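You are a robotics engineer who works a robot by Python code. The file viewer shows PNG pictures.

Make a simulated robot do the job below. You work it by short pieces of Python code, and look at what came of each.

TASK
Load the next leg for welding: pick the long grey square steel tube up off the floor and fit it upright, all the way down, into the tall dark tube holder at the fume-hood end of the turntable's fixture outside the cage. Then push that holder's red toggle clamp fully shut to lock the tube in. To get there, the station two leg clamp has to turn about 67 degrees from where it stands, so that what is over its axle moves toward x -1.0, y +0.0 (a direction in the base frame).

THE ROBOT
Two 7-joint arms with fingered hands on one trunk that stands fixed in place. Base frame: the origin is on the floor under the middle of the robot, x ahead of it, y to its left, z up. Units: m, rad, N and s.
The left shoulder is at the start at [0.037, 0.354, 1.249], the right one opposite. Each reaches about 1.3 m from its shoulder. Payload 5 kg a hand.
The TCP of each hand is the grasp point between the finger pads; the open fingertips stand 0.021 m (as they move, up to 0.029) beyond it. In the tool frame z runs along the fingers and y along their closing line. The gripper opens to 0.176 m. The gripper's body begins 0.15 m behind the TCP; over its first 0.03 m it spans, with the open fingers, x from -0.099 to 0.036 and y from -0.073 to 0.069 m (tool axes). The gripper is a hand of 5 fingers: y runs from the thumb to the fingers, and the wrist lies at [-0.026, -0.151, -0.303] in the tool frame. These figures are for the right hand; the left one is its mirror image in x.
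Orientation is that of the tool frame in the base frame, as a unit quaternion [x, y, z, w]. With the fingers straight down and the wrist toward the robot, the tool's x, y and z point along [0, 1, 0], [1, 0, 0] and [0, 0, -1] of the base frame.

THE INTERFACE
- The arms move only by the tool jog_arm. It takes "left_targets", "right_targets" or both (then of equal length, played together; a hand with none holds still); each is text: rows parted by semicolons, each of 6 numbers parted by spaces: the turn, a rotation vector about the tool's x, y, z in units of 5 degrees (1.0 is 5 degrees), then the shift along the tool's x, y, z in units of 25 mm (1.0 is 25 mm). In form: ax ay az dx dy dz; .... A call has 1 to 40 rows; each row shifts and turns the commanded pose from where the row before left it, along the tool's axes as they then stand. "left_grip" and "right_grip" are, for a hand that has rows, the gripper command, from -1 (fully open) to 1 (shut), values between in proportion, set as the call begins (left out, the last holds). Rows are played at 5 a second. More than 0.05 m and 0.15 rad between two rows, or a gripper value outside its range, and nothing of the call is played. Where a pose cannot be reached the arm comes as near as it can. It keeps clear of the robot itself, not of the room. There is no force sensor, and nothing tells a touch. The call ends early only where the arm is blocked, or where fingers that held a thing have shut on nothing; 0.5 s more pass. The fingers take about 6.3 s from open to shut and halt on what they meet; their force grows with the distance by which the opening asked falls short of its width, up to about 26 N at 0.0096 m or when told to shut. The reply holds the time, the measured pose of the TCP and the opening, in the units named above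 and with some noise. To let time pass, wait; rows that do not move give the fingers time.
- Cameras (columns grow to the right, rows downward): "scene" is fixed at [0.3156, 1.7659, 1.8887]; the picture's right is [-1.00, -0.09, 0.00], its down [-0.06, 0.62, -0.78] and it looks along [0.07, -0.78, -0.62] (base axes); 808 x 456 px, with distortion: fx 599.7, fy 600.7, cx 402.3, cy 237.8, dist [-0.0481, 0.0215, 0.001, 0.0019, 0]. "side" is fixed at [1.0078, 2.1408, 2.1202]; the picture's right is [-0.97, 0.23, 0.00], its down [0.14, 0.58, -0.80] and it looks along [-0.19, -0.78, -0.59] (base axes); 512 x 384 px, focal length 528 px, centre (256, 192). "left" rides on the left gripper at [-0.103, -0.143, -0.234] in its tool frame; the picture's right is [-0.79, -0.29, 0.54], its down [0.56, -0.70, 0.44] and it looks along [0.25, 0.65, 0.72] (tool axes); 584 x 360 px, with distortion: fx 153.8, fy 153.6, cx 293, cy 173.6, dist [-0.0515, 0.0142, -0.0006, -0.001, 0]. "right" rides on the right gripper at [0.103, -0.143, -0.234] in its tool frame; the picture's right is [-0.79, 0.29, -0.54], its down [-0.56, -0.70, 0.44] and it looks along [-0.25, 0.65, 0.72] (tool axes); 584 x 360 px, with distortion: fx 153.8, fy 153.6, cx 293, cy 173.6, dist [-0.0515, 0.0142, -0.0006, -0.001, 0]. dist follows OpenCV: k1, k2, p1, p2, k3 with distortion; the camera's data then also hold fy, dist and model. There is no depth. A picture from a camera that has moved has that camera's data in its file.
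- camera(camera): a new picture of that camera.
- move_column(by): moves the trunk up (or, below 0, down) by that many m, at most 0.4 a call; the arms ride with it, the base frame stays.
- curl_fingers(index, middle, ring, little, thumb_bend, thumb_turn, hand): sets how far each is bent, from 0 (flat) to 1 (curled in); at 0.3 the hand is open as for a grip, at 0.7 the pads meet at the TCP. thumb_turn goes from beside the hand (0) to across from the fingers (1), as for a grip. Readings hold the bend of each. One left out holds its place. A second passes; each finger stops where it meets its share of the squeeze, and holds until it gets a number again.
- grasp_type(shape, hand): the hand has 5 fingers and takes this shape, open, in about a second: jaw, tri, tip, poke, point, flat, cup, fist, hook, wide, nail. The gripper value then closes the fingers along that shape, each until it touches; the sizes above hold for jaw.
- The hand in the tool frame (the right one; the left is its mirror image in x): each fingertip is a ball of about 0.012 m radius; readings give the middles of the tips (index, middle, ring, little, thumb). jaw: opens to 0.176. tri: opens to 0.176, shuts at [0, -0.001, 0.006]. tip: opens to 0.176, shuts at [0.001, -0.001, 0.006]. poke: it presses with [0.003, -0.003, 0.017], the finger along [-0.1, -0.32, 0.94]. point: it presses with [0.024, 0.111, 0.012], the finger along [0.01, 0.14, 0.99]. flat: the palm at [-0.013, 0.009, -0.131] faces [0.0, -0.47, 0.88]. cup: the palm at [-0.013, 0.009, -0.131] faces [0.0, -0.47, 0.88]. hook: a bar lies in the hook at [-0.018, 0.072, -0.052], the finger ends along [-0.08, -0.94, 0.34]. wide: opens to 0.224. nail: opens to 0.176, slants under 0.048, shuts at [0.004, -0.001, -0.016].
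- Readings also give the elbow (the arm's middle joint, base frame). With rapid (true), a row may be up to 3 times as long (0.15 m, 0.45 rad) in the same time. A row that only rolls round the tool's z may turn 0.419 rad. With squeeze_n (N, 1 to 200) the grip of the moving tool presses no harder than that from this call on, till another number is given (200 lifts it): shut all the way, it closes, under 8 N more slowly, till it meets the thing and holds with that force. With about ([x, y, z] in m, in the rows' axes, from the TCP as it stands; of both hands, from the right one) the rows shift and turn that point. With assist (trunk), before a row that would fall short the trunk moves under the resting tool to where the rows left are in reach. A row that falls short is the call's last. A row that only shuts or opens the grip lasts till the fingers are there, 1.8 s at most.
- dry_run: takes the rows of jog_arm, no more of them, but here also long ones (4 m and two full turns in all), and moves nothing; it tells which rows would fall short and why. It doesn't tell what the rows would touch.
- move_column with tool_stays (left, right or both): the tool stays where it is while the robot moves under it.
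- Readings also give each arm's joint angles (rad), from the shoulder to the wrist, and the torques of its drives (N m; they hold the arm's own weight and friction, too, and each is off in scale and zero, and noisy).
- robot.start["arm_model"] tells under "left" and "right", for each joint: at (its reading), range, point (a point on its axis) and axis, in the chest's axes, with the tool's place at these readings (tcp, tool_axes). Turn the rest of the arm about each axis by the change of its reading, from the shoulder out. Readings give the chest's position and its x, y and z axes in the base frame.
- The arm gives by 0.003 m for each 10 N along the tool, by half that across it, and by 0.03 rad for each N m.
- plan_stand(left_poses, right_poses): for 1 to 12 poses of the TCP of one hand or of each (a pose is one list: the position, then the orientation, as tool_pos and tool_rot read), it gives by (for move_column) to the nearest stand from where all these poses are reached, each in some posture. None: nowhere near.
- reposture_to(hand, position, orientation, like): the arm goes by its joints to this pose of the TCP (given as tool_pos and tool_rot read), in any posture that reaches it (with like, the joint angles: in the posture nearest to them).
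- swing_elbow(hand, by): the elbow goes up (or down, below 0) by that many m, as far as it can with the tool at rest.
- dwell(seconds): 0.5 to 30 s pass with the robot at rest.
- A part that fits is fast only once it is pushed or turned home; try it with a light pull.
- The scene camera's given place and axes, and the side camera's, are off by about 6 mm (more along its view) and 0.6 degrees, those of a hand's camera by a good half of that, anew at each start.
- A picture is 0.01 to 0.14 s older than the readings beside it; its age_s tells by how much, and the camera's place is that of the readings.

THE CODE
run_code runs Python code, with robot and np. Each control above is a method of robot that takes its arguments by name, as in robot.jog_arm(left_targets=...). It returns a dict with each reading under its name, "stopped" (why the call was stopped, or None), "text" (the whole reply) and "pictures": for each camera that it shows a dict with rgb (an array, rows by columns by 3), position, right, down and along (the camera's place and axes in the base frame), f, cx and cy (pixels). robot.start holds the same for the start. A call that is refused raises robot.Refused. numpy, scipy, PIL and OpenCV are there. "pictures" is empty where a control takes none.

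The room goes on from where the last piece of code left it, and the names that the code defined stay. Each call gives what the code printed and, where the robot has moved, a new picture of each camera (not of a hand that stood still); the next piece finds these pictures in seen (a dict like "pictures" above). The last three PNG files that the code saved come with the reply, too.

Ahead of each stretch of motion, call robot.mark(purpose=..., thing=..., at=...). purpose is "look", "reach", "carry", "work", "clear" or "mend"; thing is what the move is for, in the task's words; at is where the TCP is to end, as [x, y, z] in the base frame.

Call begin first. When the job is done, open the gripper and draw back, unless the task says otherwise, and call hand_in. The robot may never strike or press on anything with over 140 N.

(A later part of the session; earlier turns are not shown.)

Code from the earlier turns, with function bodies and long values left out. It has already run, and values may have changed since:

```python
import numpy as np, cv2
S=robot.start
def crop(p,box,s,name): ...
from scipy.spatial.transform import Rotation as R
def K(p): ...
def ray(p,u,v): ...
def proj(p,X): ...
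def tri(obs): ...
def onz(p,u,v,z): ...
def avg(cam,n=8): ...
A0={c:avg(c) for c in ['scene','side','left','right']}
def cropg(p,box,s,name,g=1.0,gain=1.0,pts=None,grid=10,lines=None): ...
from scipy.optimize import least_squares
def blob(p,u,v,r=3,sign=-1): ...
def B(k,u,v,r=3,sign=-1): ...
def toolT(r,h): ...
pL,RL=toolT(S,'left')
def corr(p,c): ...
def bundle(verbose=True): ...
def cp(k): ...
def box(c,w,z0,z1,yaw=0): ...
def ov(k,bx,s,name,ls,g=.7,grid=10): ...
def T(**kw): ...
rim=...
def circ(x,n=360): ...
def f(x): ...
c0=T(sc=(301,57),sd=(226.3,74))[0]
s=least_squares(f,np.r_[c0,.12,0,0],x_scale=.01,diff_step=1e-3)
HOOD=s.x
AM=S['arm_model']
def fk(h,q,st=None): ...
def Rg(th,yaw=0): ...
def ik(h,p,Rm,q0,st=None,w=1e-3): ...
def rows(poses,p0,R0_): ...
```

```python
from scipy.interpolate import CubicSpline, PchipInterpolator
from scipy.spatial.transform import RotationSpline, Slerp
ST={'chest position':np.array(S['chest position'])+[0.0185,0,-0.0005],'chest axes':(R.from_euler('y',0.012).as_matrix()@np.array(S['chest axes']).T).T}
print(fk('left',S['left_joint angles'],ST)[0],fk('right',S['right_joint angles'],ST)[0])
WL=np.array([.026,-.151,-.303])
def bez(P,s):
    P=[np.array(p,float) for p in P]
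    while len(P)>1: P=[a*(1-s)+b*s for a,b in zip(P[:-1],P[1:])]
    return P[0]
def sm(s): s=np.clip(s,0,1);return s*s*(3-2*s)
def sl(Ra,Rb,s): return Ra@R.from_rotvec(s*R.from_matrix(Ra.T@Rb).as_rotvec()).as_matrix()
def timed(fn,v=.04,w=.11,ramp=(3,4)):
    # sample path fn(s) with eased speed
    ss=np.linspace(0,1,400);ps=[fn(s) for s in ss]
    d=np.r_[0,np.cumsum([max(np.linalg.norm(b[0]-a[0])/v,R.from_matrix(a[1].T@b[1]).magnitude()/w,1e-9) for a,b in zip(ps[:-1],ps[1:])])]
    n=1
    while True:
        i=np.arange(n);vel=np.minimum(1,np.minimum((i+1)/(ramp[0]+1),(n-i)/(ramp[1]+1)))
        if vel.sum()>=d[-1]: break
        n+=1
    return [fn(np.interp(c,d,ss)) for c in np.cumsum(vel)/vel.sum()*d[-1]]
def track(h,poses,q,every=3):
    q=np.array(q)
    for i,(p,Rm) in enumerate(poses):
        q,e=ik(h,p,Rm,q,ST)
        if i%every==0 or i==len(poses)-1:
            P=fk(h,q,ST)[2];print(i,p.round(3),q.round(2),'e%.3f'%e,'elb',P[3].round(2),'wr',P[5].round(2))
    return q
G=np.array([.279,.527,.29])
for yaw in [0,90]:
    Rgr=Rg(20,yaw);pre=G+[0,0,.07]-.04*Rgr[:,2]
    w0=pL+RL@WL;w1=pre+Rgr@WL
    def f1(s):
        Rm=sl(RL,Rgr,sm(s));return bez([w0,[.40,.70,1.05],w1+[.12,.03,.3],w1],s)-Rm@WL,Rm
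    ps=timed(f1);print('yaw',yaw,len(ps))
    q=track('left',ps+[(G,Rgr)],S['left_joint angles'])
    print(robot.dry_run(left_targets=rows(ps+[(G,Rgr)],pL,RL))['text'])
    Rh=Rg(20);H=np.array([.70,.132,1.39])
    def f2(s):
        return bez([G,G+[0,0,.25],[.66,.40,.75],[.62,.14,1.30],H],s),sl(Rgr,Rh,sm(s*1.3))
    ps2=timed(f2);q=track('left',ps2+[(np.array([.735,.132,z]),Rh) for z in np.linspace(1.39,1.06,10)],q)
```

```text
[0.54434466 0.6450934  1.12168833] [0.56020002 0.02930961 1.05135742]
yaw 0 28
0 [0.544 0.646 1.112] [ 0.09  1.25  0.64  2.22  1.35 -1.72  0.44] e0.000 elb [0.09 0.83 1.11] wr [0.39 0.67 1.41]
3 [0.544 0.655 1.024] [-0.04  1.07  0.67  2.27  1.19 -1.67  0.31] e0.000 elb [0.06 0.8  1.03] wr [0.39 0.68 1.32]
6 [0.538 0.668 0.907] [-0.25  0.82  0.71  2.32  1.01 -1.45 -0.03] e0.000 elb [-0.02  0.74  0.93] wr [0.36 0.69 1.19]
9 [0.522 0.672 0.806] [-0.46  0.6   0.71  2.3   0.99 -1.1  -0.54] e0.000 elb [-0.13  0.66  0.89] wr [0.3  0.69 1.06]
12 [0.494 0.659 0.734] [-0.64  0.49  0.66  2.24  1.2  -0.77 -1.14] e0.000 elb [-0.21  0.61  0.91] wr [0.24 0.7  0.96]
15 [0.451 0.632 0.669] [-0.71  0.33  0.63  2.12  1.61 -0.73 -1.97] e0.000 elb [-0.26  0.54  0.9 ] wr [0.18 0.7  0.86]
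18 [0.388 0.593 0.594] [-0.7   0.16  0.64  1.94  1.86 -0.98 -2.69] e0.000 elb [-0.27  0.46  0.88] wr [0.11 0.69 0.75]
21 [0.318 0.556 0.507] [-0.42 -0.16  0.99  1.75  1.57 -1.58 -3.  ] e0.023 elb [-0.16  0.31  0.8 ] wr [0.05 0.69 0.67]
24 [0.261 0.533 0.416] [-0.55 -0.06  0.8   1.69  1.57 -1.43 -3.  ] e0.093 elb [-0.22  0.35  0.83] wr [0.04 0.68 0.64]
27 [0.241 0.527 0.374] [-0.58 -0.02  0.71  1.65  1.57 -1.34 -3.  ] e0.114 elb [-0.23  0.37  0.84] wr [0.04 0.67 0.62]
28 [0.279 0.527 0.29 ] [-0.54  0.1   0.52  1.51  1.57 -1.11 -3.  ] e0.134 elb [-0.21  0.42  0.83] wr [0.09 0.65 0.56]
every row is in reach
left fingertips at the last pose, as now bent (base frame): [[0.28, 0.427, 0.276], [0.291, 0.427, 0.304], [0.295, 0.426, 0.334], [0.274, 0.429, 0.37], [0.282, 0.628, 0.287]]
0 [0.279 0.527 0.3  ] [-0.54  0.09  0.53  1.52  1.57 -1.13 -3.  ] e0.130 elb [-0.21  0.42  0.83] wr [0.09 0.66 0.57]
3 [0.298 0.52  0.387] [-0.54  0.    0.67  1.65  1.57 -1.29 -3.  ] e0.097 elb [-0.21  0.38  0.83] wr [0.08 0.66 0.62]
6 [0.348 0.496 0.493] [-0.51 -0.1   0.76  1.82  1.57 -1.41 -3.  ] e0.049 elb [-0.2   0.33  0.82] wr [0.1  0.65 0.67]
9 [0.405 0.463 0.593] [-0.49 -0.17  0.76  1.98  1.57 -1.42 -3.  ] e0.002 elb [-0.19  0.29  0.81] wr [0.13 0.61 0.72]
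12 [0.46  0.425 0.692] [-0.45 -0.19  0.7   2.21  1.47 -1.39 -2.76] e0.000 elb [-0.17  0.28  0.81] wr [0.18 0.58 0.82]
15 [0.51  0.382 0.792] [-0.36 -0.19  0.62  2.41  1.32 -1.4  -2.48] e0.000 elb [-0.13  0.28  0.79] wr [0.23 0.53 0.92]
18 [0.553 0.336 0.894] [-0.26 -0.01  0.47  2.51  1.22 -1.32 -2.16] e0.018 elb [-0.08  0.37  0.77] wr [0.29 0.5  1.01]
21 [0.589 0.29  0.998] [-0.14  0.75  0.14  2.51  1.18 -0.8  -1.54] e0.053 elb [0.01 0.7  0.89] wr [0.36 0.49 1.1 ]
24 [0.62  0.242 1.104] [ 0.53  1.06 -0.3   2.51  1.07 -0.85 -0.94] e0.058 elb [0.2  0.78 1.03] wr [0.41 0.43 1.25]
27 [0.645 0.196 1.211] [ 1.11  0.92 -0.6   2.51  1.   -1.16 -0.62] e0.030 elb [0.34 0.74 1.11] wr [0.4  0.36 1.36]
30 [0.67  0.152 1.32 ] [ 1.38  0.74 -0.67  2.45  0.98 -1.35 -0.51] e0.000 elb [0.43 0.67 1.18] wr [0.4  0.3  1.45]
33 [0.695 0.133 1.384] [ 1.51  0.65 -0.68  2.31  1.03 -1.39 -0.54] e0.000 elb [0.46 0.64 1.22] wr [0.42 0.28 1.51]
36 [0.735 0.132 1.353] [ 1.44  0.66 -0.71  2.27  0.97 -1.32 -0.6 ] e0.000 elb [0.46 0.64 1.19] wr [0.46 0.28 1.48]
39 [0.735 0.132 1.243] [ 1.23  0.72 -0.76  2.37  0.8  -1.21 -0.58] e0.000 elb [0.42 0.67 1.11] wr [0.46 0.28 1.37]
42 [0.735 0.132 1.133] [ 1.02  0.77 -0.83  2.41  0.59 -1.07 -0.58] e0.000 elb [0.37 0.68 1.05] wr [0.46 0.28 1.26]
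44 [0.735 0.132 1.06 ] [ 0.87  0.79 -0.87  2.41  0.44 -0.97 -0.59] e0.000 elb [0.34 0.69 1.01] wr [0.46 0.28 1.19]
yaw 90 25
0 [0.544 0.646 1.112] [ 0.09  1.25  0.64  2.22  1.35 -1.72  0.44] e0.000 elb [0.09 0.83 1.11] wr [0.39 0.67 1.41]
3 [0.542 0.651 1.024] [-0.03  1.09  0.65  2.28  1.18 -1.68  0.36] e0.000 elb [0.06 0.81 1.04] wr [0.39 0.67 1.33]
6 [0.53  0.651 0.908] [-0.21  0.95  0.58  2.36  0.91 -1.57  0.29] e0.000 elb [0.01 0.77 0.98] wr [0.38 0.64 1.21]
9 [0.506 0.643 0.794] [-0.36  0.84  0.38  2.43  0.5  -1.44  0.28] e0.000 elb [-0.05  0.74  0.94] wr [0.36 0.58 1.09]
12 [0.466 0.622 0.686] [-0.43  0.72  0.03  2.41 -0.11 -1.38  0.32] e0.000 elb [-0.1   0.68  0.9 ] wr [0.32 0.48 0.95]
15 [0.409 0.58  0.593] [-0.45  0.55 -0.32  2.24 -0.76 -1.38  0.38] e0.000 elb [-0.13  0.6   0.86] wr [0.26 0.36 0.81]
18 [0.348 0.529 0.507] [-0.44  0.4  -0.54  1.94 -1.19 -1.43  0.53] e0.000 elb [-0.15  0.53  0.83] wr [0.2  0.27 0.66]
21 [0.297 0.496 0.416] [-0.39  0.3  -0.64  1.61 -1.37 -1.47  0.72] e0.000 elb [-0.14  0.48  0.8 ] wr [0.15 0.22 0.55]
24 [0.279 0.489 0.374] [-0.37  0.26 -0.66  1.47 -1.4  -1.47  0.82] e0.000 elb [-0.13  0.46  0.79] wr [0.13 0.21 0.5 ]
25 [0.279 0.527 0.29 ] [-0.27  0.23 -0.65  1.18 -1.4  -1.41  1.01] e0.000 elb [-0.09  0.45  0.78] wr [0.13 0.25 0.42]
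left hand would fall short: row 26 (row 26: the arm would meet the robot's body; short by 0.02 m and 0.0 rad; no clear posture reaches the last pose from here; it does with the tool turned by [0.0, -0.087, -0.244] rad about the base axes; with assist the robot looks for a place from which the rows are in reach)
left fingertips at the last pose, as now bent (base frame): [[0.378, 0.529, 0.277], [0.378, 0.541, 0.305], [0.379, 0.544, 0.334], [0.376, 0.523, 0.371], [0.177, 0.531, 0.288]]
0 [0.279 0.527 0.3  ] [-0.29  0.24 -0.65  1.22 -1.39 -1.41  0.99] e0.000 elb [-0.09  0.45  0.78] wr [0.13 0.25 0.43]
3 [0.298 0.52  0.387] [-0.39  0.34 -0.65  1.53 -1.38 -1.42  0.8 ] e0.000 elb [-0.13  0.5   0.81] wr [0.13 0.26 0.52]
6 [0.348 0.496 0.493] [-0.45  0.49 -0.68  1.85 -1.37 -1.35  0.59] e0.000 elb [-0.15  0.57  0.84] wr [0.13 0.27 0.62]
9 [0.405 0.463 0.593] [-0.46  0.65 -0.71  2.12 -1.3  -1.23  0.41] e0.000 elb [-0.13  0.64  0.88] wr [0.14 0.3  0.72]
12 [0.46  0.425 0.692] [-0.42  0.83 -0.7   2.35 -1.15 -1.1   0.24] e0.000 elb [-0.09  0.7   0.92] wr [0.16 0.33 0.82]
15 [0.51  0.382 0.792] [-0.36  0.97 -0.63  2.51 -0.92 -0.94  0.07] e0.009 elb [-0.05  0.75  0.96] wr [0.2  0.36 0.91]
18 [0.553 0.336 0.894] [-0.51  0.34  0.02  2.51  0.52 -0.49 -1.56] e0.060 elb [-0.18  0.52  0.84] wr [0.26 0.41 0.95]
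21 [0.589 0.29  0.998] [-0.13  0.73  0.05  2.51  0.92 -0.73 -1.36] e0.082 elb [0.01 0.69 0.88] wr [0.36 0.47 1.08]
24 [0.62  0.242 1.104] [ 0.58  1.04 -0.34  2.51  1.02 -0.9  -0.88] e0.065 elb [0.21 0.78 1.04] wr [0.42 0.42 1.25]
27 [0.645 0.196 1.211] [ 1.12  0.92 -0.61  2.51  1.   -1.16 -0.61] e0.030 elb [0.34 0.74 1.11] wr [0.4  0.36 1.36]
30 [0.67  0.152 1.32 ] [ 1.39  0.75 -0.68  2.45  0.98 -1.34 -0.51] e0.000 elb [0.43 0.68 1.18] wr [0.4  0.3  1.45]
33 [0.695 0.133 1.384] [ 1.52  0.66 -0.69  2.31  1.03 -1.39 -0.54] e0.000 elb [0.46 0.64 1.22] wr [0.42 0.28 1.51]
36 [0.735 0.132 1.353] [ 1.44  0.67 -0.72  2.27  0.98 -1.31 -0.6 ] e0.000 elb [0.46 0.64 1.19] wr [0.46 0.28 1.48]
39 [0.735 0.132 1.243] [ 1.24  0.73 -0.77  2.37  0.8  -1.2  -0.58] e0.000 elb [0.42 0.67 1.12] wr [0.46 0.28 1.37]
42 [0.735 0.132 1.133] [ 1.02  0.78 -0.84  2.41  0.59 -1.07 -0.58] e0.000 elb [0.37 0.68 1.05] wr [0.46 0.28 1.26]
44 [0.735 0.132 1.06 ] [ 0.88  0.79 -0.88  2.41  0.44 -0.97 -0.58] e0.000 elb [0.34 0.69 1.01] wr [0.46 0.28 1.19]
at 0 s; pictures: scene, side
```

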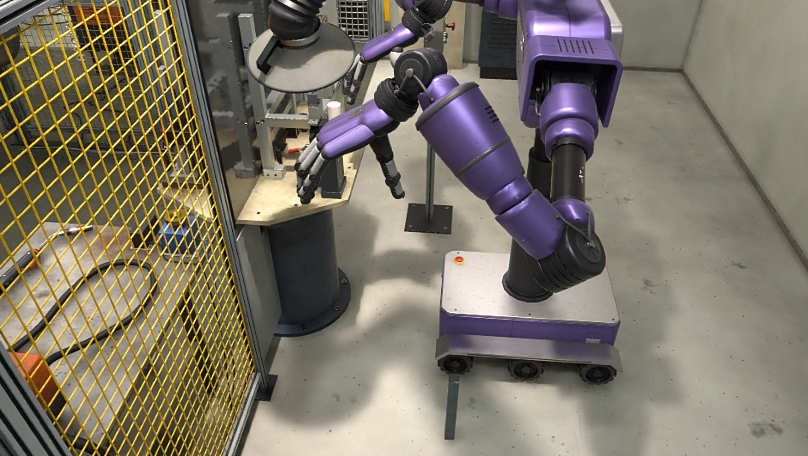

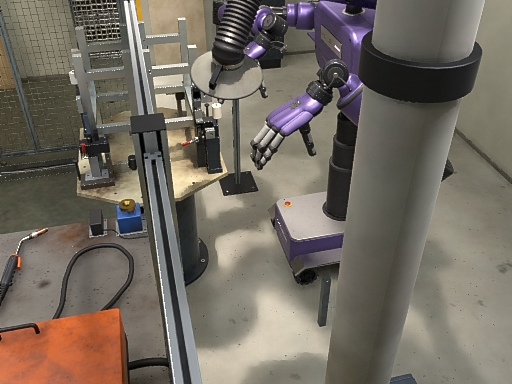

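```python
Rh=Rg(20)
for dz in [.2,.3]:
    print('dz',dz)
    for q0 in [[0,1.2,-1,1.8,1,-1,-1],[0.5,1.0,-1.5,1.8,0,-1,-1],[-.5,.8,-.3,1.8,0,-.5,-1.5],[-.7,.6,.3,1.8,1,-.7,-2.5],[-.7,.6,.3,1.8,-1,.7,0]]:
        q,e=ik('left',G+[0,0,dz],Rh,np.array(q0,float),ST);print(q.round(2),round(e,4),fk('left',q,ST)[2][3].round(2))
    D=np.array([0,0,dz])
    pre=G+[0,0,.07]-.04*Rh[:,2]+D
    w0=pL+RL@WL;w1=pre+Rh@WL
    def f1(s):
        Rm=sl(RL,Rh,s);return bez([w0,[.33,.72,1.05],w1],s)-Rm@WL,Rm
    ps=[f1(s) for s in np.linspace(0,1,11)[1:]]+[(G+D,Rh)]
    way=np.array([G,G+[0.005,0,.08],[.45,.52,.58],[.63,.44,.82],[.665,.26,1.04],[.645,.17,1.22],[.66,.14,1.36],[.735,.132,1.385]])
    u=np.r_[0,np.cumsum(np.linalg.norm(np.diff(way,axis=0),axis=1))];cs=CubicSpline(u/u[-1],way,bc_type='natural')
    ps2=[(cs(s)+D,Rh) for s in np.linspace(0,1,21)[1:]]+[(np.array([.735,.132,z])+D,Rh) for z in [1.3,1.2,1.1,1.05]]
    print(robot.dry_run(left_targets=rows(ps+ps2,pL,RL))['text'].split('\n')[0])
    track('left',ps+ps2,S['left_joint angles'],2)
```

```text
dz 0.2
[-0.57  1.17 -0.83  1.64  0.74  0.96 -1.57] 0.0 [-0.06  0.8   1.06]
[ 0.59  1.17 -2.35  1.64 -1.88 -1.35  1.3 ] 0.0 [0.14 0.8  1.04]
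[-0.88  0.9  -0.23  1.64  0.18  0.81 -1.18] 0.0 [-0.19  0.74  1.04]
[-0.5  -0.14  0.92  1.8   1.57 -1.57 -3.  ] 0.0645 [-0.2   0.31  0.82]
[-0.83  0.32  0.36  1.64 -0.86  1.03 -0.42] 0.0 [-0.3   0.52  0.93]
left hand would fall short: row 10, 11, 12, 13 (row 10: joint 7 at its end (1 is at the shoulder); short by 0.045 m and 0.087 rad; another posture of the arm reaches the last pose; with assist the robot looks for a place from which the rows are in reach)
0 [0.554 0.661 1.06 ] [-0.01  1.09  0.71  2.28  1.22 -1.64  0.19] e0.000 elb [0.06 0.81 1.04] wr [0.38 0.68 1.35]
2 [0.551 0.67  0.947] [-0.25  0.76  0.79  2.35  1.09 -1.36 -0.38] e0.000 elb [-0.03  0.72  0.92] wr [0.33 0.69 1.2 ]
4 [0.514 0.655 0.841] [-0.49  0.47  0.8   2.34  1.22 -1.04 -1.09] e0.000 elb [-0.16  0.6   0.87] wr [0.26 0.7  1.06]
6 [0.437 0.616 0.738] [-0.64  0.19  0.79  2.23  1.59 -1.   -2.03] e0.000 elb [-0.24  0.47  0.86] wr [0.16 0.69 0.91]
8 [0.317 0.56  0.63 ] [-0.72 -0.02  0.8   2.    1.84 -1.28 -2.88] e0.000 elb [-0.28  0.37  0.88] wr [0.04 0.69 0.77]
10 [0.279 0.527 0.49 ] [-0.5  -0.14  0.92  1.8   1.57 -1.58 -3.  ] e0.064 elb [-0.2   0.31  0.82] wr [0.04 0.68 0.68]
12 [0.303 0.527 0.621] [-0.36 -0.27  1.16  1.97  1.57 -1.83 -3.  ] e0.007 elb [-0.14  0.25  0.8 ] wr [0.03 0.68 0.75]
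14 [0.392 0.525 0.726] [-0.27 -0.23  1.12  2.18  1.56 -1.8  -2.73] e0.000 elb [-0.1   0.27  0.78] wr [0.12 0.68 0.85]
16 [0.497 0.513 0.827] [-0.1  -0.13  1.01  2.31  1.46 -1.77 -2.42] e0.000 elb [-0.01  0.32  0.75] wr [0.22 0.66 0.96]
18 [0.582 0.484 0.934] [ 0.11 -0.02  0.86  2.39  1.33 -1.77 -2.12] e0.000 elb [0.09 0.37 0.75] wr [0.31 0.63 1.06]
20 [0.638 0.426 1.041] [ 0.33  0.04  0.66  2.47  1.17 -1.82 -1.84] e0.000 elb [0.21 0.4  0.77] wr [0.36 0.58 1.17]
22 [0.663 0.339 1.146] [ 0.56  0.11  0.38  2.51  1.02 -1.86 -1.52] e0.006 elb [0.32 0.42 0.83] wr [0.39 0.49 1.28]
24 [0.664 0.252 1.251] [ 0.85  0.19  0.07  2.51  0.91 -1.89 -1.17] e0.004 elb [0.42 0.45 0.92] wr [0.39 0.4  1.38]
26 [0.652 0.187 1.369] [ 1.19  0.14 -0.11  2.42  0.87 -2.01 -0.93] e0.000 elb [0.52 0.42 1.06] wr [0.38 0.34 1.5 ]
28 [0.639 0.149 1.514] [ 1.56  0.16 -0.22  2.2   0.96 -2.01 -0.76] e0.000 elb [0.55 0.42 1.24] wr [0.36 0.3  1.64]
30 [0.735 0.132 1.585] [ 1.64  0.14 -0.27  1.89  0.89 -1.85 -0.93] e0.000 elb [0.55 0.42 1.28] wr [0.46 0.28 1.71]
32 [0.735 0.132 1.4  ] [ 1.27  0.21 -0.3   2.21  0.82 -1.77 -0.92] e0.000 elb [0.52 0.45 1.1 ] wr [0.46 0.28 1.53]
34 [0.735 0.132 1.25 ] [ 0.94  0.28 -0.34  2.37  0.7  -1.6  -0.99] e0.000 elb [0.44 0.48 0.96] wr [0.46 0.28 1.38]
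dz 0.3
[-0.48  1.43 -1.06  1.89  0.97  1.06 -1.76] 0.0 [0.01 0.84 1.15]
[ 0.4   1.43 -2.03  1.89 -2.05 -1.17  1.3 ] 0.0 [0.07 0.84 1.14]
[-1.15  0.81  0.12  1.89 -0.04  0.72 -0.95] 0.0 [-0.25  0.72  1.1 ]
[-0.39 -0.26  1.15  1.93  1.57 -1.82 -3.  ] 0.0247 [-0.16  0.26  0.8 ]
[-0.99  0.33  0.45  1.89 -0.86  0.96 -0.29] 0.0 [-0.34  0.53  0.99]
left hand would fall short: row 11, 12 (row 11: joint 7 at its end (1 is at the shoulder); short by 0.065 m and 0.0 rad; another posture of the arm reaches the last pose; with assist the robot looks for a place from which the rows are in reach)
0 [0.554 0.661 1.061] [-0.01  1.09  0.71  2.27  1.22 -1.64  0.19] e0.000 elb [0.06 0.81 1.04] wr [0.38 0.68 1.35]
2 [0.551 0.67  0.956] [-0.24  0.77  0.8   2.35  1.1  -1.38 -0.37] e0.000 elb [-0.03  0.72  0.92] wr [0.33 0.69 1.21]
4 [0.514 0.655 0.866] [-0.46  0.49  0.84  2.37  1.23 -1.09 -1.05] e0.000 elb [-0.15  0.61  0.87] wr [0.26 0.7  1.08]
6 [0.437 0.616 0.787] [-0.63  0.2   0.86  2.31  1.58 -1.05 -1.92] e0.000 elb [-0.24  0.48  0.86] wr [0.16 0.69 0.96]
8 [0.317 0.56  0.711] [-0.74 -0.03  0.89  2.17  1.85 -1.31 -2.72] e0.000 elb [-0.3   0.37  0.89] wr [0.04 0.69 0.85]
10 [0.279 0.527 0.59 ] [-0.39 -0.26  1.15  1.93  1.57 -1.82 -3.  ] e0.025 elb [-0.16  0.26  0.8 ] wr [0.02 0.68 0.74]
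12 [0.303 0.527 0.721] [-0.41 -0.26  1.19  2.17  1.69 -1.83 -2.82] e0.000 elb [-0.16  0.26  0.81] wr [0.03 0.68 0.85]
14 [0.392 0.525 0.826] [-0.29 -0.14  1.14  2.35  1.67 -1.77 -2.49] e0.000 elb [-0.11  0.32  0.78] wr [0.12 0.68 0.95]
16 [0.497 0.513 0.927] [-0.09  0.03  1.    2.44  1.56 -1.72 -2.15] e0.000 elb [-0.01  0.4   0.75] wr [0.22 0.66 1.06]
18 [0.582 0.484 1.034] [ 0.16  0.21  0.8   2.47  1.42 -1.71 -1.82] e0.000 elb [0.12 0.48 0.77] wr [0.31 0.63 1.16]
20 [0.638 0.426 1.141] [ 0.44  0.32  0.55  2.48  1.28 -1.73 -1.51] e0.000 elb [0.25 0.53 0.82] wr [0.36 0.58 1.27]
22 [0.663 0.339 1.246] [ 0.78  0.35  0.26  2.48  1.13 -1.82 -1.22] e0.000 elb [0.38 0.53 0.91] wr [0.39 0.49 1.37]
24 [0.664 0.252 1.351] [ 1.12  0.28  0.    2.42  1.01 -1.93 -0.99] e0.000 elb [0.49 0.49 1.04] wr [0.39 0.4  1.48]
26 [0.652 0.187 1.469] [ 1.43  0.19 -0.15  2.27  0.97 -2.01 -0.84] e0.000 elb [0.54 0.44 1.18] wr [0.38 0.34 1.6 ]
28 [0.639 0.149 1.614] [ 1.75  0.14 -0.22  1.99  0.99 -2.01 -0.79] e0.000 elb [0.54 0.42 1.33] wr [0.36 0.3  1.74]
30 [0.735 0.132 1.685] [ 1.83  0.13 -0.27  1.67  0.92 -1.84 -0.96] e0.000 elb [0.54 0.41 1.37] wr [0.46 0.28 1.81]
32 [0.735 0.132 1.5  ] [ 1.48  0.18 -0.29  2.05  0.88 -1.82 -0.9 ] e0.000 elb [0.55 0.43 1.2 ] wr [0.46 0.28 1.63]
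34 [0.735 0.132 1.35 ] [ 1.17  0.25 -0.32  2.27  0.79 -1.71 -0.92] e0.000 elb [0.5  0.46 1.05] wr [0.46 0.28 1.48]
at 0 s; pictures: scene, side
```

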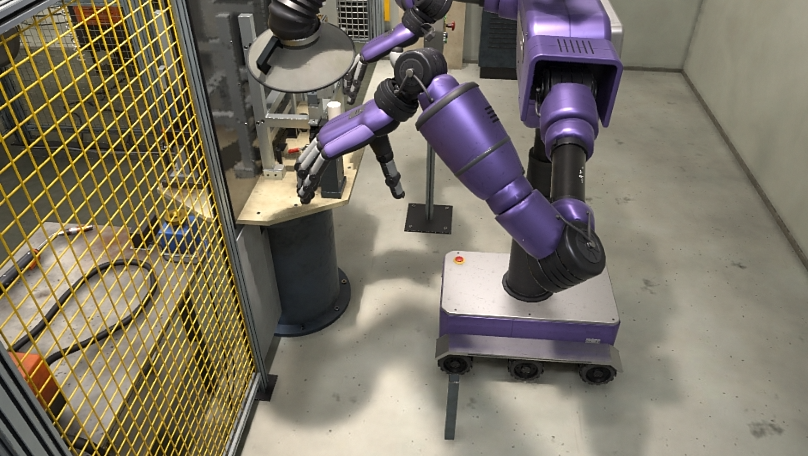

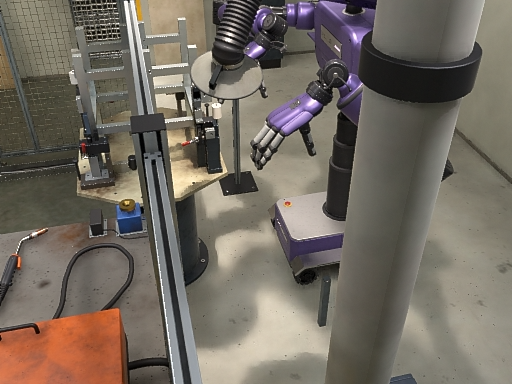

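```python
TH=30;Rh=Rg(TH);Rp=Rg(TH,91)
TUBE=np.array([.279,.527,0]);TL=.325
def tcp_for(axis_xy,z,Rm):
    h=Rm[:,2].copy();h[2]=0;h/=np.linalg.norm(h)
    return np.array([axis_xy[0],axis_xy[1],z])-.007*h
G=tcp_for(TUBE,.293,Rp)
HS=[(.026,-.151,-.303,.085),(.026,-.09,-.25,.055),(-.103,-.143,-.234,.035),(0,-.04,-.17,.04),(0,-.065,-.11,.025),(0,-.06,-.05,.02),(0,-.03,0,.015)]
for x in [-.015,.03,.075]: HS+=[(x,-.02,-.19,.032),(x,.02,-.155,.03),(x,.06,-.12,.028),(x,.07,-.06,.02),(x,.03,0,.015)]
HS=np.array(HS)
hn=R.from_rotvec([HOOD[4],HOOD[5],0]).apply([0,0,1])
HP=np.vstack([circ(np.r_[HOOD[:3]+hn*h,r,HOOD[4:]],60) for h,r in [(0,.133),(0,.07),(.03,.09),(.06,.065),(.12,.065),(.2,.065),(.3,.065)]])
def dbox(X,lo,hi): return np.linalg.norm(np.maximum(0,np.maximum(np.array(lo)-X,X-np.array(hi))),axis=-1)
def clear(p,Rm,q,dz):
    P=fk('left',q,ST)[2]-[0,0,dz]
    c=np.vstack([p+HS[:,:3]@Rm.T]+[P[3]+(P[5]-P[3])*s for s in np.linspace(0,.85,8)]);r=np.r_[HS[:,3],[.085]*8]
    dh=(np.linalg.norm(c[:,None]-HP,axis=2).min(1)-r).min()
    tp=p+np.outer(np.linspace(0,-.293,15),[0,0,1])
    dt=min(dbox(tp,[.69,-.4,.75],[.8,.172,.99]).min(),dbox(tp,[.674,.11,.99],[.717,.153,1.078]).min(),dbox(tp,[.66,-.4,.73],[1,.25,.755]).min())
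    return round(dh,3),round(dt,3)
dz=.25;D=np.array([0,0,dz])
pre=G+[0,0,.075]-.03*Rp[:,2]
w0=pL+RL@WL;w1=pre+D+Rp@WL
def f1(s):
    Rm=sl(RL,Rp,s);return bez([w0,[.40,.55,1.0],w1],s)-Rm@WL,Rm
ps=[f1(s) for s in np.linspace(0,1,11)[1:]]+[(G+D,Rp)]
way=np.array([G,G+[0.004,0,.08],[.44,.53,.56],[.62,.43,.80],[.645,.25,1.03],[.625,.15,1.22],[.65,.133,1.36],[.728,.132,1.39]])
u=np.r_[0,np.cumsum(np.linalg.norm(np.diff(way,axis=0),axis=1))];cs=CubicSpline(u/u[-1],way,bc_type='natural')
ps2=[(cs(s)+D,sl(Rp,Rh,sm((s-.03)/.42))) for s in np.linspace(0,1,25)[1:]]+[(np.array([.728,.132,z])+D,Rh) for z in [1.3,1.2,1.1,1.05]]
print(robot.dry_run(left_targets=rows(ps+ps2,pL,RL))['text'].split('\n')[0])
q=np.array(S['left_joint angles'])
for i,(p,Rm) in enumerate(ps+ps2):
    q,e=ik('left',p,Rm,q,ST);print(i+1,(p-D).round(3),q.round(2),'%.3f'%e,clear(p-D,Rm,q,dz))
print(robot.plan_stand(left_poses=[list(G)+list(R.from_matrix(Rp).as_quat())])['text'])
pR,RR=toolT(S,'right')
print(robot.dry_run(right_targets=rows([(pR+D,RR),(pR+D+[-.02,-.22,0],RR)],pR,RR))['text'].split('\n')[0])
```

```text
left hand would fall short: row 15, 16, 17, 18, 19, 20, 21, 22, 23, 24, 25, 26, 27, 28, 29, 30, 31, 32, 33, 34, 35, 36, 37, 38, 39 (row 15: joint 4 at its end (1 is at the shoulder); short by 0.031 m and 0.087 rad; another posture of the arm reaches the last pose; with assist the robot looks for a place from which the rows are in reach)
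1 [0.542 0.652 0.788] [-0.02  1.16  0.62  2.31  1.16 -1.69  0.39] 0.000 (0.249, 0.418)
2 [0.535 0.654 0.712] [-0.15  1.08  0.57  2.39  0.94 -1.63  0.36] 0.000 (0.299, 0.423)
3 [0.523 0.652 0.644] [-0.26  1.02  0.47  2.45  0.71 -1.57  0.36] 0.000 (0.357, 0.433)
4 [0.504 0.645 0.584] [-0.34  0.98  0.33  2.49  0.45 -1.53  0.39] 0.000 (0.419, 0.449)
5 [0.481 0.634 0.532] [-0.39  0.94  0.15  2.51  0.18 -1.52  0.43] 0.000 (0.484, 0.468)
6 [0.451 0.617 0.488] [-0.41  0.89 -0.04  2.51 -0.11 -1.54  0.45] 0.001 (0.55, 0.487)
7 [0.417 0.595 0.451] [-0.42  0.81 -0.23  2.5  -0.39 -1.57  0.45] 0.000 (0.616, 0.506)
8 [0.376 0.568 0.421] [-0.44  0.73 -0.41  2.45 -0.67 -1.61  0.45] 0.000 (0.684, 0.526)
9 [0.331 0.534 0.399] [-0.47  0.65 -0.58  2.39 -0.93 -1.66  0.45] 0.000 (0.753, 0.547)
10 [0.28  0.494 0.383] [-0.49  0.55 -0.72  2.3  -1.17 -1.72  0.45] 0.000 (0.813, 0.57)
11 [0.279 0.52  0.293] [-0.48  0.56 -0.69  2.1  -1.12 -1.62  0.62] 0.000 (0.887, 0.639)
12 [0.28  0.52  0.351] [-0.51  0.59 -0.69  2.24 -1.13 -1.67  0.53] 0.000 (0.84, 0.601)
13 [0.294 0.522 0.404] [-0.52  0.66 -0.68  2.37 -1.11 -1.67  0.45] 0.000 (0.789, 0.561)
14 [0.323 0.526 0.451] [-0.53  0.77 -0.67  2.48 -1.06 -1.62  0.39] 0.000 (0.741, 0.517)
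15 [0.364 0.53  0.493] [-0.57  0.88 -0.6   2.51 -1.05 -1.46  0.37] 0.022 (0.693, 0.471)
16 [0.41  0.531 0.534] [-0.74  0.99 -0.37  2.51 -1.04 -1.16  0.43] 0.047 (0.646, 0.425)
17 [0.455 0.528 0.574] [-0.8   1.63 -0.38  2.51 -1.06 -1.22  0.92] 0.055 (0.598, 0.379)
18 [0.497 0.52  0.616] [-0.56  2.08 -0.62  2.51 -1.14 -1.15  1.33] 0.043 (0.426, 0.335)
19 [0.535 0.506 0.659] [-0.43  2.31 -0.66  2.51 -1.25 -1.03  1.55] 0.020 (0.347, 0.294)
20 [0.568 0.487 0.703] [-0.34  2.45 -0.63  2.51 -1.35 -0.95  1.72] 0.000 (0.312, 0.256)
21 [0.595 0.463 0.747] [-0.27  2.55 -0.58  2.46 -1.48 -0.91  1.93] 0.000 (0.285, 0.223)
22 [0.617 0.435 0.792] [-0.16  2.57 -0.5   2.46 -1.49 -0.79  2.04] 0.000 (0.279, 0.19)
23 [0.632 0.403 0.837] [-0.07  2.57 -0.4   2.47 -1.44 -0.65  2.11] 0.000 (0.261, 0.156)
24 [0.642 0.369 0.882] [ 0.02  2.57 -0.28  2.48 -1.38 -0.53  2.18] 0.000 (0.232, 0.12)
25 [0.647 0.333 0.927] [ 0.08  2.57 -0.15  2.48 -1.32 -0.41  2.24] 0.000 (0.199, 0.084)
26 [0.648 0.296 0.972] [ 0.13  2.57 -0.02  2.47 -1.25 -0.3   2.3 ] 0.000 (0.164, 0.047)
27 [0.646 0.26  1.017] [ 0.16  2.57  0.12  2.45 -1.2  -0.19  2.37] 0.000 (0.137, 0.017)
28 [0.642 0.226 1.062] [ 0.18  2.54  0.26  2.41 -1.17 -0.07  2.44] 0.000 (0.119, 0.023)
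29 [0.636 0.195 1.109] [ 0.17  2.51  0.41  2.35 -1.11  0.08  2.46] 0.000 (0.112, 0.057)
30 [0.631 0.17  1.16 ] [ 0.14  2.48  0.56  2.28 -1.02  0.21  2.44] 0.000 (0.115, 0.047)
31 [0.625 0.151 1.217] [ 0.11  2.47  0.69  2.18 -0.93  0.35  2.4 ] 0.000 (0.13, 0.049)
32 [0.623 0.139 1.28 ] [ 0.08  2.47  0.81  2.05 -0.83  0.48  2.33] 0.000 (0.12, 0.051)
33 [0.634 0.134 1.337] [ 0.03  2.49  0.88  1.91 -0.77  0.59  2.26] 0.000 (0.102, 0.04)
34 [0.67  0.132 1.373] [-0.05  2.53  0.93  1.77 -0.73  0.65  2.19] 0.000 (0.092, 0.004)
35 [0.728 0.132 1.39 ] [-0.16  2.56  0.98  1.63 -0.74  0.68  2.12] 0.000 (0.085, 0.022)
36 [0.728 0.132 1.3  ] [-0.13  2.53  0.87  1.84 -0.83  0.5   2.21] 0.000 (0.083, 0.011)
37 [0.728 0.132 1.2  ] [-0.08  2.56  0.7   2.03 -0.93  0.27  2.31] 0.000 (0.043, 0.0)
38 [0.728 0.132 1.1  ] [-0.3   2.43  0.84  2.18 -1.77  0.35  3.  ] 0.000 (0.065, 0.0)
39 [0.728 0.132 1.05 ] [-0.67  2.28  1.19  2.24 -1.96  0.6   3.  ] 0.000 (0.085, 0.0)
by: -0.1
every row is in reach
at 0 s; pictures: scene, side
```

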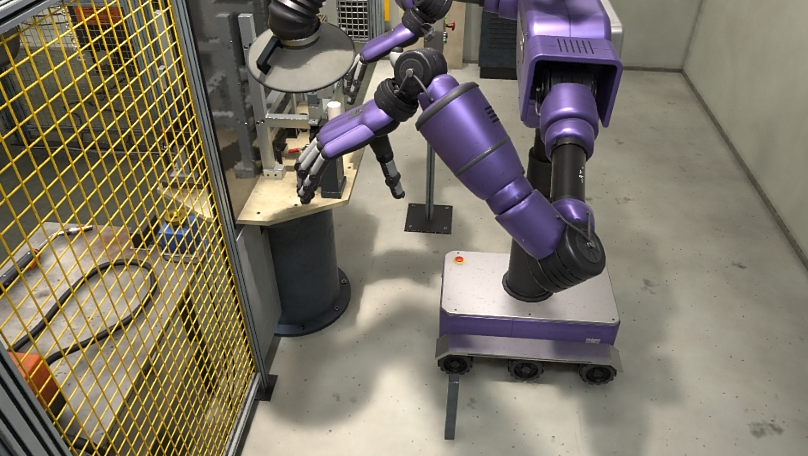

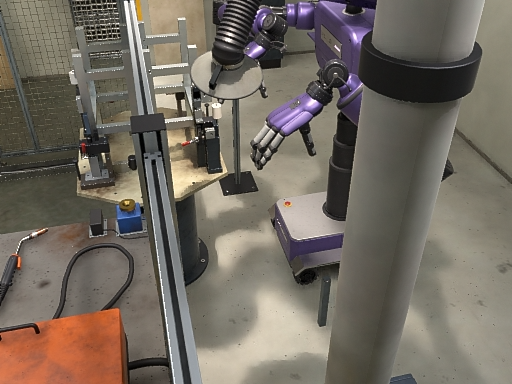

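```python
SH=np.array([0.0545,0.3536,1.248])
def dtable(X):
    n=np.array([-.141,.232]);n=n/np.linalg.norm(n)
    d2=np.maximum(.66-X[:,0],(X[:,:2]-[.662,.172])@n)
    return np.maximum(d2,np.maximum(X[:,2]-.755,.73-X[:,2]))
def sbox(X,lo,hi):
    d=np.maximum(np.array(lo)-X,X-np.array(hi));return np.linalg.norm(np.maximum(d,0),axis=-1)+np.minimum(d.max(-1),0)
def plan_carry(dz,G,H,Ra,Rb):
    ss=np.linspace(0,1,50)
    def path(x):
        P=[G,G+[0,0,.15]]+list(x[:12].reshape(4,3))+[H]
        Y=[0,0,x[12],x[13],x[14],1,1]
        return lambda s:(bez(P,s),sl(Ra,Rb,float(bez(Y,s))))
    def f(x):
        fn=path(x);ps=[fn(s) for s in ss];out=[]
        X=np.array([p for p,_ in ps]);W=np.array([p+Rm@WL for p,Rm in ps])
        for p,Rm in ps:
            c=p+HS[:,:3]@Rm.T
            dh=(np.linalg.norm(c[:,None]-HP[:180],axis=2).min(1)-HS[:,3]).min()
            tp=p+np.outer(np.linspace(0,-.293,30),[0,0,1])
            dt=min(sbox(tp,[.69,-.4,.75],[.8,.172,.99]).min(),sbox(tp,[.674,.11,.99],[.717,.153,1.078]).min(),dtable(tp).min())
            out+=[20*max(0,.445-np.linalg.norm(p+Rm@WL-SH+[0,0,dz])),10*max(0,.08-dh),10*max(0,.06-dt)]
        return np.r_[out,np.diff(X,axis=0).ravel()*2,np.diff(W,axis=0).ravel()*2,np.diff(X,2,axis=0).ravel()*10,5*np.maximum(0,x[12:15]-1)]
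    x0=np.r_[.55,.55,.6,.7,.45,.85,.63,.2,1.05,.58,.13,1.35,.5,1,1]
    s=least_squares(f,x0,max_nfev=25);return path(s.x),s.x,s.cost
H=np.array([.66,.132,1.42])
dz=.2;D=np.array([0,0,dz])
f2,xc,cost=plan_carry(dz,G,H,Rp,Rh);print(xc.round(3),cost)
w0=pL+RL@WL;w1=pre+D+Rp@WL
def f1(s):
    Rm=sl(RL,Rp,s);return bez([w0,[.43,.62,1.0],w1],s)-Rm@WL,Rm
ps=[f1(s) for s in np.linspace(0,1,11)[1:]]+[(G+D,Rp)]
ps2=[(f2(s)[0]+D,f2(s)[1]) for s in np.linspace(0,1,24)[1:]]+[(np.array([.728,.132,z])+D,Rh) for z in [1.39,1.3,1.2,1.1,1.05]]
print(robot.dry_run(left_targets=rows(ps+ps2,pL,RL))['text'].split('\n')[0])
q=np.array(S['left_joint angles'])
for i,(p,Rm) in enumerate(ps+ps2):
    q,e=ik('left',p,Rm,q,ST);print(i+1,(p-D).round(3),round(np.degrees(np.arctan2(Rm[1,2],Rm[0,2]))),q.round(2),'%.3f'%e,clear(p-D,Rm,q,dz))
```

```text
[ 0.369  0.782  0.727  1.052 -0.079  0.79   0.88   0.566  1.095  0.439
  0.116  1.331 -1.081  0.942  0.367] 0.18572014696502084
left hand would fall short: row 27, 28, 29, 30, 31, 32, 33, 34, 35, 36, 37, 38, 39 (row 27: the arm would meet the robot's body; short by 0.057 m and 0.122 rad; another posture of the arm reaches the last pose; with assist the robot looks for a place from which the rows are in reach)
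1 [0.548 0.664 0.837] 91 [-0.03  1.16  0.63  2.28  1.16 -1.68  0.36] 0.000 (0.222, 0.429)
2 [0.545 0.676 0.76 ] 91 [-0.15  1.07  0.58  2.34  0.94 -1.61  0.31] 0.000 (0.265, 0.441)
3 [0.535 0.681 0.69 ] 91 [-0.27  1.01  0.5   2.39  0.72 -1.53  0.29] 0.000 (0.32, 0.451)
4 [0.519 0.679 0.626] 91 [-0.35  0.96  0.38  2.42  0.47 -1.47  0.31] 0.000 (0.381, 0.463)
5 [0.496 0.669 0.57 ] 91 [-0.41  0.9   0.23  2.44  0.2  -1.44  0.34] 0.000 (0.446, 0.478)
6 [0.466 0.651 0.52 ] 91 [-0.44  0.83  0.05  2.44 -0.08 -1.43  0.37] 0.000 (0.514, 0.493)
7 [0.429 0.625 0.476] 91 [-0.47  0.75 -0.13  2.42 -0.38 -1.45  0.4 ] 0.000 (0.586, 0.508)
8 [0.386 0.59  0.439] 91 [-0.5   0.66 -0.31  2.37 -0.67 -1.47  0.42] 0.000 (0.661, 0.525)
9 [0.336 0.547 0.408] 91 [-0.52  0.57 -0.48  2.3  -0.95 -1.51  0.46] 0.000 (0.74, 0.544)
10 [0.28  0.494 0.383] 91 [-0.55  0.46 -0.63  2.18 -1.21 -1.58  0.5 ] 0.000 (0.813, 0.57)
11 [0.279 0.52  0.293] 91 [-0.51  0.47 -0.61  1.97 -1.18 -1.49  0.66] 0.000 (0.882, 0.639)
12 [0.282 0.525 0.335] 93 [-0.53  0.47 -0.58  2.07 -1.16 -1.54  0.59] 0.000 (0.85, 0.612)
13 [0.294 0.535 0.382] 98 [-0.51  0.45 -0.54  2.17 -1.12 -1.62  0.49] 0.000 (0.797, 0.579)
14 [0.317 0.541 0.432] 103 [-0.44  0.41 -0.5   2.25 -1.1  -1.71  0.36] 0.000 (0.734, 0.54)
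15 [0.35  0.54  0.483] 106 [-0.34  0.36 -0.47  2.3  -1.09 -1.8   0.21] 0.000 (0.671, 0.491)
16 [0.392 0.531 0.534] 108 [-0.2   0.3  -0.46  2.33 -1.09 -1.87  0.06] 0.000 (0.609, 0.435)
17 [0.441 0.513 0.585] 107 [-0.05  0.26 -0.47  2.34 -1.1  -1.92 -0.1 ] 0.000 (0.553, 0.372)
18 [0.495 0.49  0.635] 104 [ 0.09  0.21 -0.5   2.33 -1.09 -1.95 -0.24] 0.000 (0.502, 0.306)
19 [0.549 0.462 0.686] 98 [ 0.23  0.17 -0.52  2.32 -1.05 -1.96 -0.37] 0.000 (0.455, 0.243)
20 [0.601 0.432 0.737] 91 [ 0.36  0.13 -0.53  2.31 -0.98 -1.95 -0.48] 0.000 (0.41, 0.191)
21 [0.649 0.402 0.788] 83 [ 0.47  0.1  -0.52  2.3  -0.87 -1.93 -0.59] 0.000 (0.365, 0.152)
22 [0.688 0.374 0.841] 74 [ 0.57  0.07 -0.5   2.31 -0.74 -1.92 -0.7 ] 0.000 (0.317, 0.124)
23 [0.717 0.349 0.894] 65 [ 0.67  0.04 -0.45  2.32 -0.58 -1.93 -0.81] 0.000 (0.267, 0.099)
24 [0.734 0.327 0.948] 56 [ 0.77  0.   -0.39  2.33 -0.42 -1.96 -0.92] 0.000 (0.217, 0.077)
25 [0.74  0.308 1.003] 48 [ 0.87 -0.08 -0.29  2.34 -0.31 -2.01 -1.07] 0.000 (0.169, 0.058)
26 [0.734 0.29  1.058] 40 [ 0.94 -0.4  -0.07  2.34 -0.43 -2.01 -1.48] 0.001 (0.13, 0.042)
27 [0.718 0.273 1.113] 33 [ 0.99 -0.4  -0.07  2.36 -0.33 -2.01 -1.5 ] 0.035 (0.106, 0.069)
28 [0.694 0.255 1.168] 26 [ 1.04 -0.4  -0.07  2.37 -0.24 -2.01 -1.49] 0.070 (0.087, 0.083)
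29 [0.666 0.235 1.221] 20 [ 1.1  -0.4  -0.07  2.39 -0.15 -2.01 -1.46] 0.103 (0.097, 0.067)
30 [0.638 0.211 1.271] 14 [ 1.17 -0.4  -0.07  2.38 -0.04 -2.01 -1.4 ] 0.129 (0.083, 0.065)
31 [0.617 0.185 1.317] 9 [ 1.74  0.35 -0.38  2.12  1.15 -2.01 -0.45] 0.000 (0.046, 0.066)
32 [0.608 0.159 1.358] 5 [ 1.8   0.3  -0.37  2.03  1.19 -1.99 -0.49] 0.000 (0.029, 0.066)
33 [0.62  0.139 1.393] 1 [ 1.84  0.26 -0.37  1.92  1.2  -1.95 -0.56] 0.000 (0.017, 0.059)
34 [0.66  0.132 1.42 ] 0 [ 1.86  0.25 -0.38  1.8   1.18 -1.89 -0.66] 0.000 (-0.0, 0.051)
35 [0.728 0.132 1.39 ] 0 [ 1.78  0.27 -0.41  1.75  1.13 -1.8  -0.76] 0.000 (-0.02, 0.022)
36 [0.728 0.132 1.3  ] 0 [ 1.62  0.31 -0.41  1.94  1.1  -1.77 -0.72] 0.000 (-0.006, 0.011)
37 [0.728 0.132 1.2  ] 0 [ 1.43  0.36 -0.43  2.11  1.04 -1.72 -0.71] 0.000 (0.026, 0.0)
38 [0.728 0.132 1.1  ] 0 [ 1.23  0.41 -0.45  2.24  0.96 -1.63 -0.72] 0.000 (0.066, 0.0)
39 [0.728 0.132 1.05 ] 0 [ 1.13  0.44 -0.47  2.29  0.91 -1.58 -0.74] 0.000 (0.097, 0.0)
at 0 s; pictures: scene, side
```

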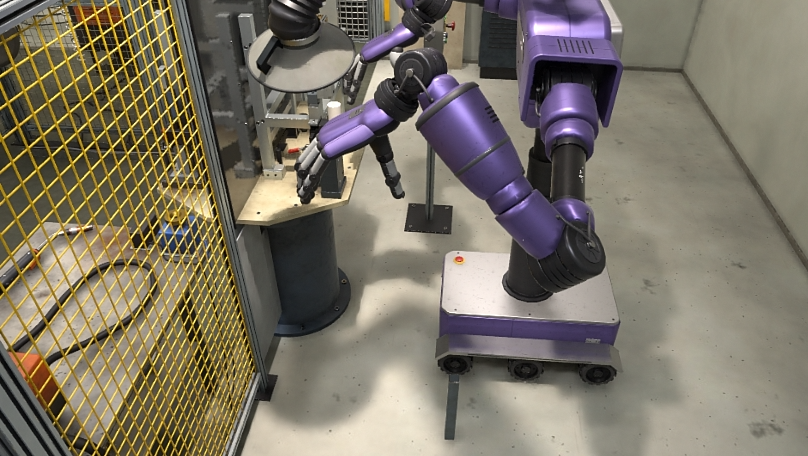

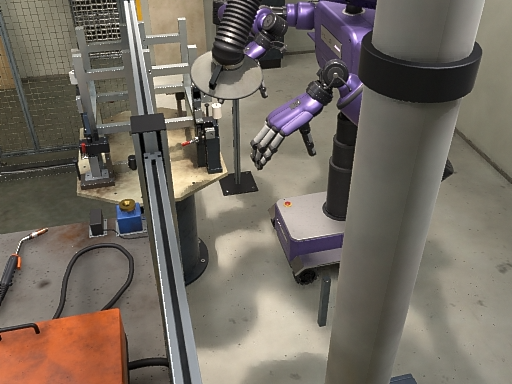

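```python
def ik_j2(p,Rm,q0,j2):
    lo,hi=np.array(AM['left']['range']).T
    def f(q):
        a,b,_=fk('left',q,ST);return np.r_[a-p,.3*R.from_matrix(b@Rm.T).as_rotvec(),.05*(q[1]-j2)]
    s=least_squares(f,np.clip(q0,lo+1e-3,hi-1e-3),bounds=(lo,hi));return s.x,np.linalg.norm(s.fun[:6])
for dz in [0,.15,.3]:
    for z in [1.39,1.25]:
        q=np.array([1.5,.5,-.6,2.2,1,-1.4,-.6]);p=np.array([.728,.132,z])
        for j2 in [.2,.5,.8,1.1,1.4]:
            q,e=ik_j2(p+[0,0,dz],Rh,q,j2);print(dz,z,q.round(2),round(e,3),(fk('left',q,ST)[2][3]-[0,0,dz]).round(2),clear(p,Rh,q,dz)[0])
P=fk('left',S['left_joint angles'],ST)[2]
c=np.vstack([pL+HS[:,:3]@RL.T]+[P[3]+(P[5]-P[3])*s for s in np.linspace(0,.85,8)]);r=np.r_[HS[:,3],[.085]*8]
pc=cp('sc');a=np.linspace(0,6.29,30)
ov('sc',(270,20,630,310),3,'a.png',[ci+ri*(np.outer(np.cos(a),pc['right'])+np.outer(np.sin(a),pc['down'])) for ci,ri in zip(c,r)],grid=0)
```

```text
0 1.39 [ 1.34  0.2  -0.3   2.12  0.92 -1.87 -0.82] 0.0 [0.53 0.44 1.13] -0.019
0 1.39 [ 1.49  0.5  -0.56  2.12  1.12 -1.57 -0.63] 0.0 [0.5  0.58 1.21] -0.004
0 1.39 [ 1.89  0.8  -1.1   2.12  1.31 -1.12 -0.46] 0.0 [0.41 0.69 1.35] 0.085
0 1.39 [ 2.29  0.87 -1.57  2.12  1.42 -0.83 -0.4 ] 0.002 [0.34 0.71 1.46] 0.085
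0 1.39 [ 2.29  0.88 -1.57  2.13  1.42 -0.83 -0.4 ] 0.004 [0.33 0.71 1.45] 0.085
0 1.25 [ 1.03  0.2  -0.29  2.29  0.79 -1.79 -0.92] 0.0 [0.47 0.44 0.99] 0.03
0 1.25 [ 1.16  0.5  -0.52  2.29  0.94 -1.52 -0.69] 0.0 [0.46 0.58 1.07] 0.015
0 1.25 [ 1.5   0.8  -0.95  2.29  1.04 -1.16 -0.45] 0.0 [0.42 0.69 1.21] 0.022
0 1.25 [ 2.04  0.92 -1.57  2.29  1.06 -0.81 -0.22] 0.001 [0.36 0.73 1.37] 0.047
0 1.25 [ 2.04  0.93 -1.57  2.29  1.06 -0.8  -0.23] 0.004 [0.36 0.73 1.37] 0.047
0.15 1.39 [ 1.65  0.2  -0.32  1.86  1.03 -1.88 -0.79] 0.0 [0.55 0.44 1.13] -0.024
0.15 1.39 [ 1.82  0.5  -0.66  1.86  1.3  -1.54 -0.65] 0.0 [0.49 0.57 1.2 ] 0.001
0.15 1.39 [ 2.48  0.77 -1.57  1.86  1.73 -0.91 -0.61] 0.0 [0.31 0.67 1.38] 0.085
0.15 1.39 [ 2.48  0.78 -1.57  1.86  1.73 -0.91 -0.61] 0.002 [0.31 0.68 1.38] 0.085
0.15 1.39 [ 2.48  0.78 -1.57  1.87  1.73 -0.9  -0.61] 0.004 [0.31 0.68 1.38] 0.085
0.15 1.25 [ 1.37  0.2  -0.3   2.11  0.93 -1.87 -0.81] 0.0 [0.54 0.44 0.99] 0.017
0.15 1.25 [ 1.51  0.5  -0.57  2.11  1.13 -1.57 -0.63] 0.0 [0.5  0.58 1.07] 0.005
0.15 1.25 [ 1.93  0.8  -1.12  2.11  1.34 -1.12 -0.47] 0.0 [0.41 0.69 1.21] 0.026
0.15 1.25 [ 2.3   0.87 -1.57  2.11  1.44 -0.84 -0.41] 0.002 [0.33 0.71 1.31] 0.047
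0.15 1.25 [ 2.3   0.87 -1.57  2.11  1.44 -0.83 -0.41] 0.004 [0.33 0.71 1.31] 0.046
0.3 1.39 [ 1.96  0.2  -0.39  1.5   1.12 -1.83 -0.85] 0.0 [0.51 0.44 1.13] -0.008
0.3 1.39 [ 2.2   0.5  -0.91  1.5   1.53 -1.44 -0.75] 0.0 [0.43 0.57 1.2 ] 0.037
0.3 1.39 [ 2.62  0.63 -1.57  1.51  1.97 -1.04 -0.82] 0.001 [0.3  0.62 1.3 ] 0.085
0.3 1.39 [ 2.62  0.63 -1.57  1.52  1.96 -1.03 -0.82] 0.003 [0.3  0.62 1.3 ] 0.085
0.3 1.39 [ 2.61  0.64 -1.57  1.53  1.96 -1.03 -0.82] 0.006 [0.29 0.62 1.3 ] 0.085
0.3 1.25 [ 1.67  0.2  -0.32  1.84  1.04 -1.88 -0.79] 0.0 [0.55 0.44 0.99] 0.015
0.3 1.25 [ 1.85  0.5  -0.67  1.84  1.31 -1.54 -0.65] 0.0 [0.49 0.57 1.06] 0.009
0.3 1.25 [ 2.49  0.76 -1.57  1.84  1.75 -0.92 -0.62] 0.0 [0.31 0.67 1.24] 0.047
0.3 1.25 [ 2.49  0.77 -1.57  1.84  1.75 -0.91 -0.63] 0.002 [0.31 0.67 1.23] 0.047
0.3 1.25 [ 2.49  0.77 -1.57  1.85  1.75 -0.91 -0.63] 0.004 [0.31 0.68 1.23] 0.046
at 0 s; pictures: a.png
```

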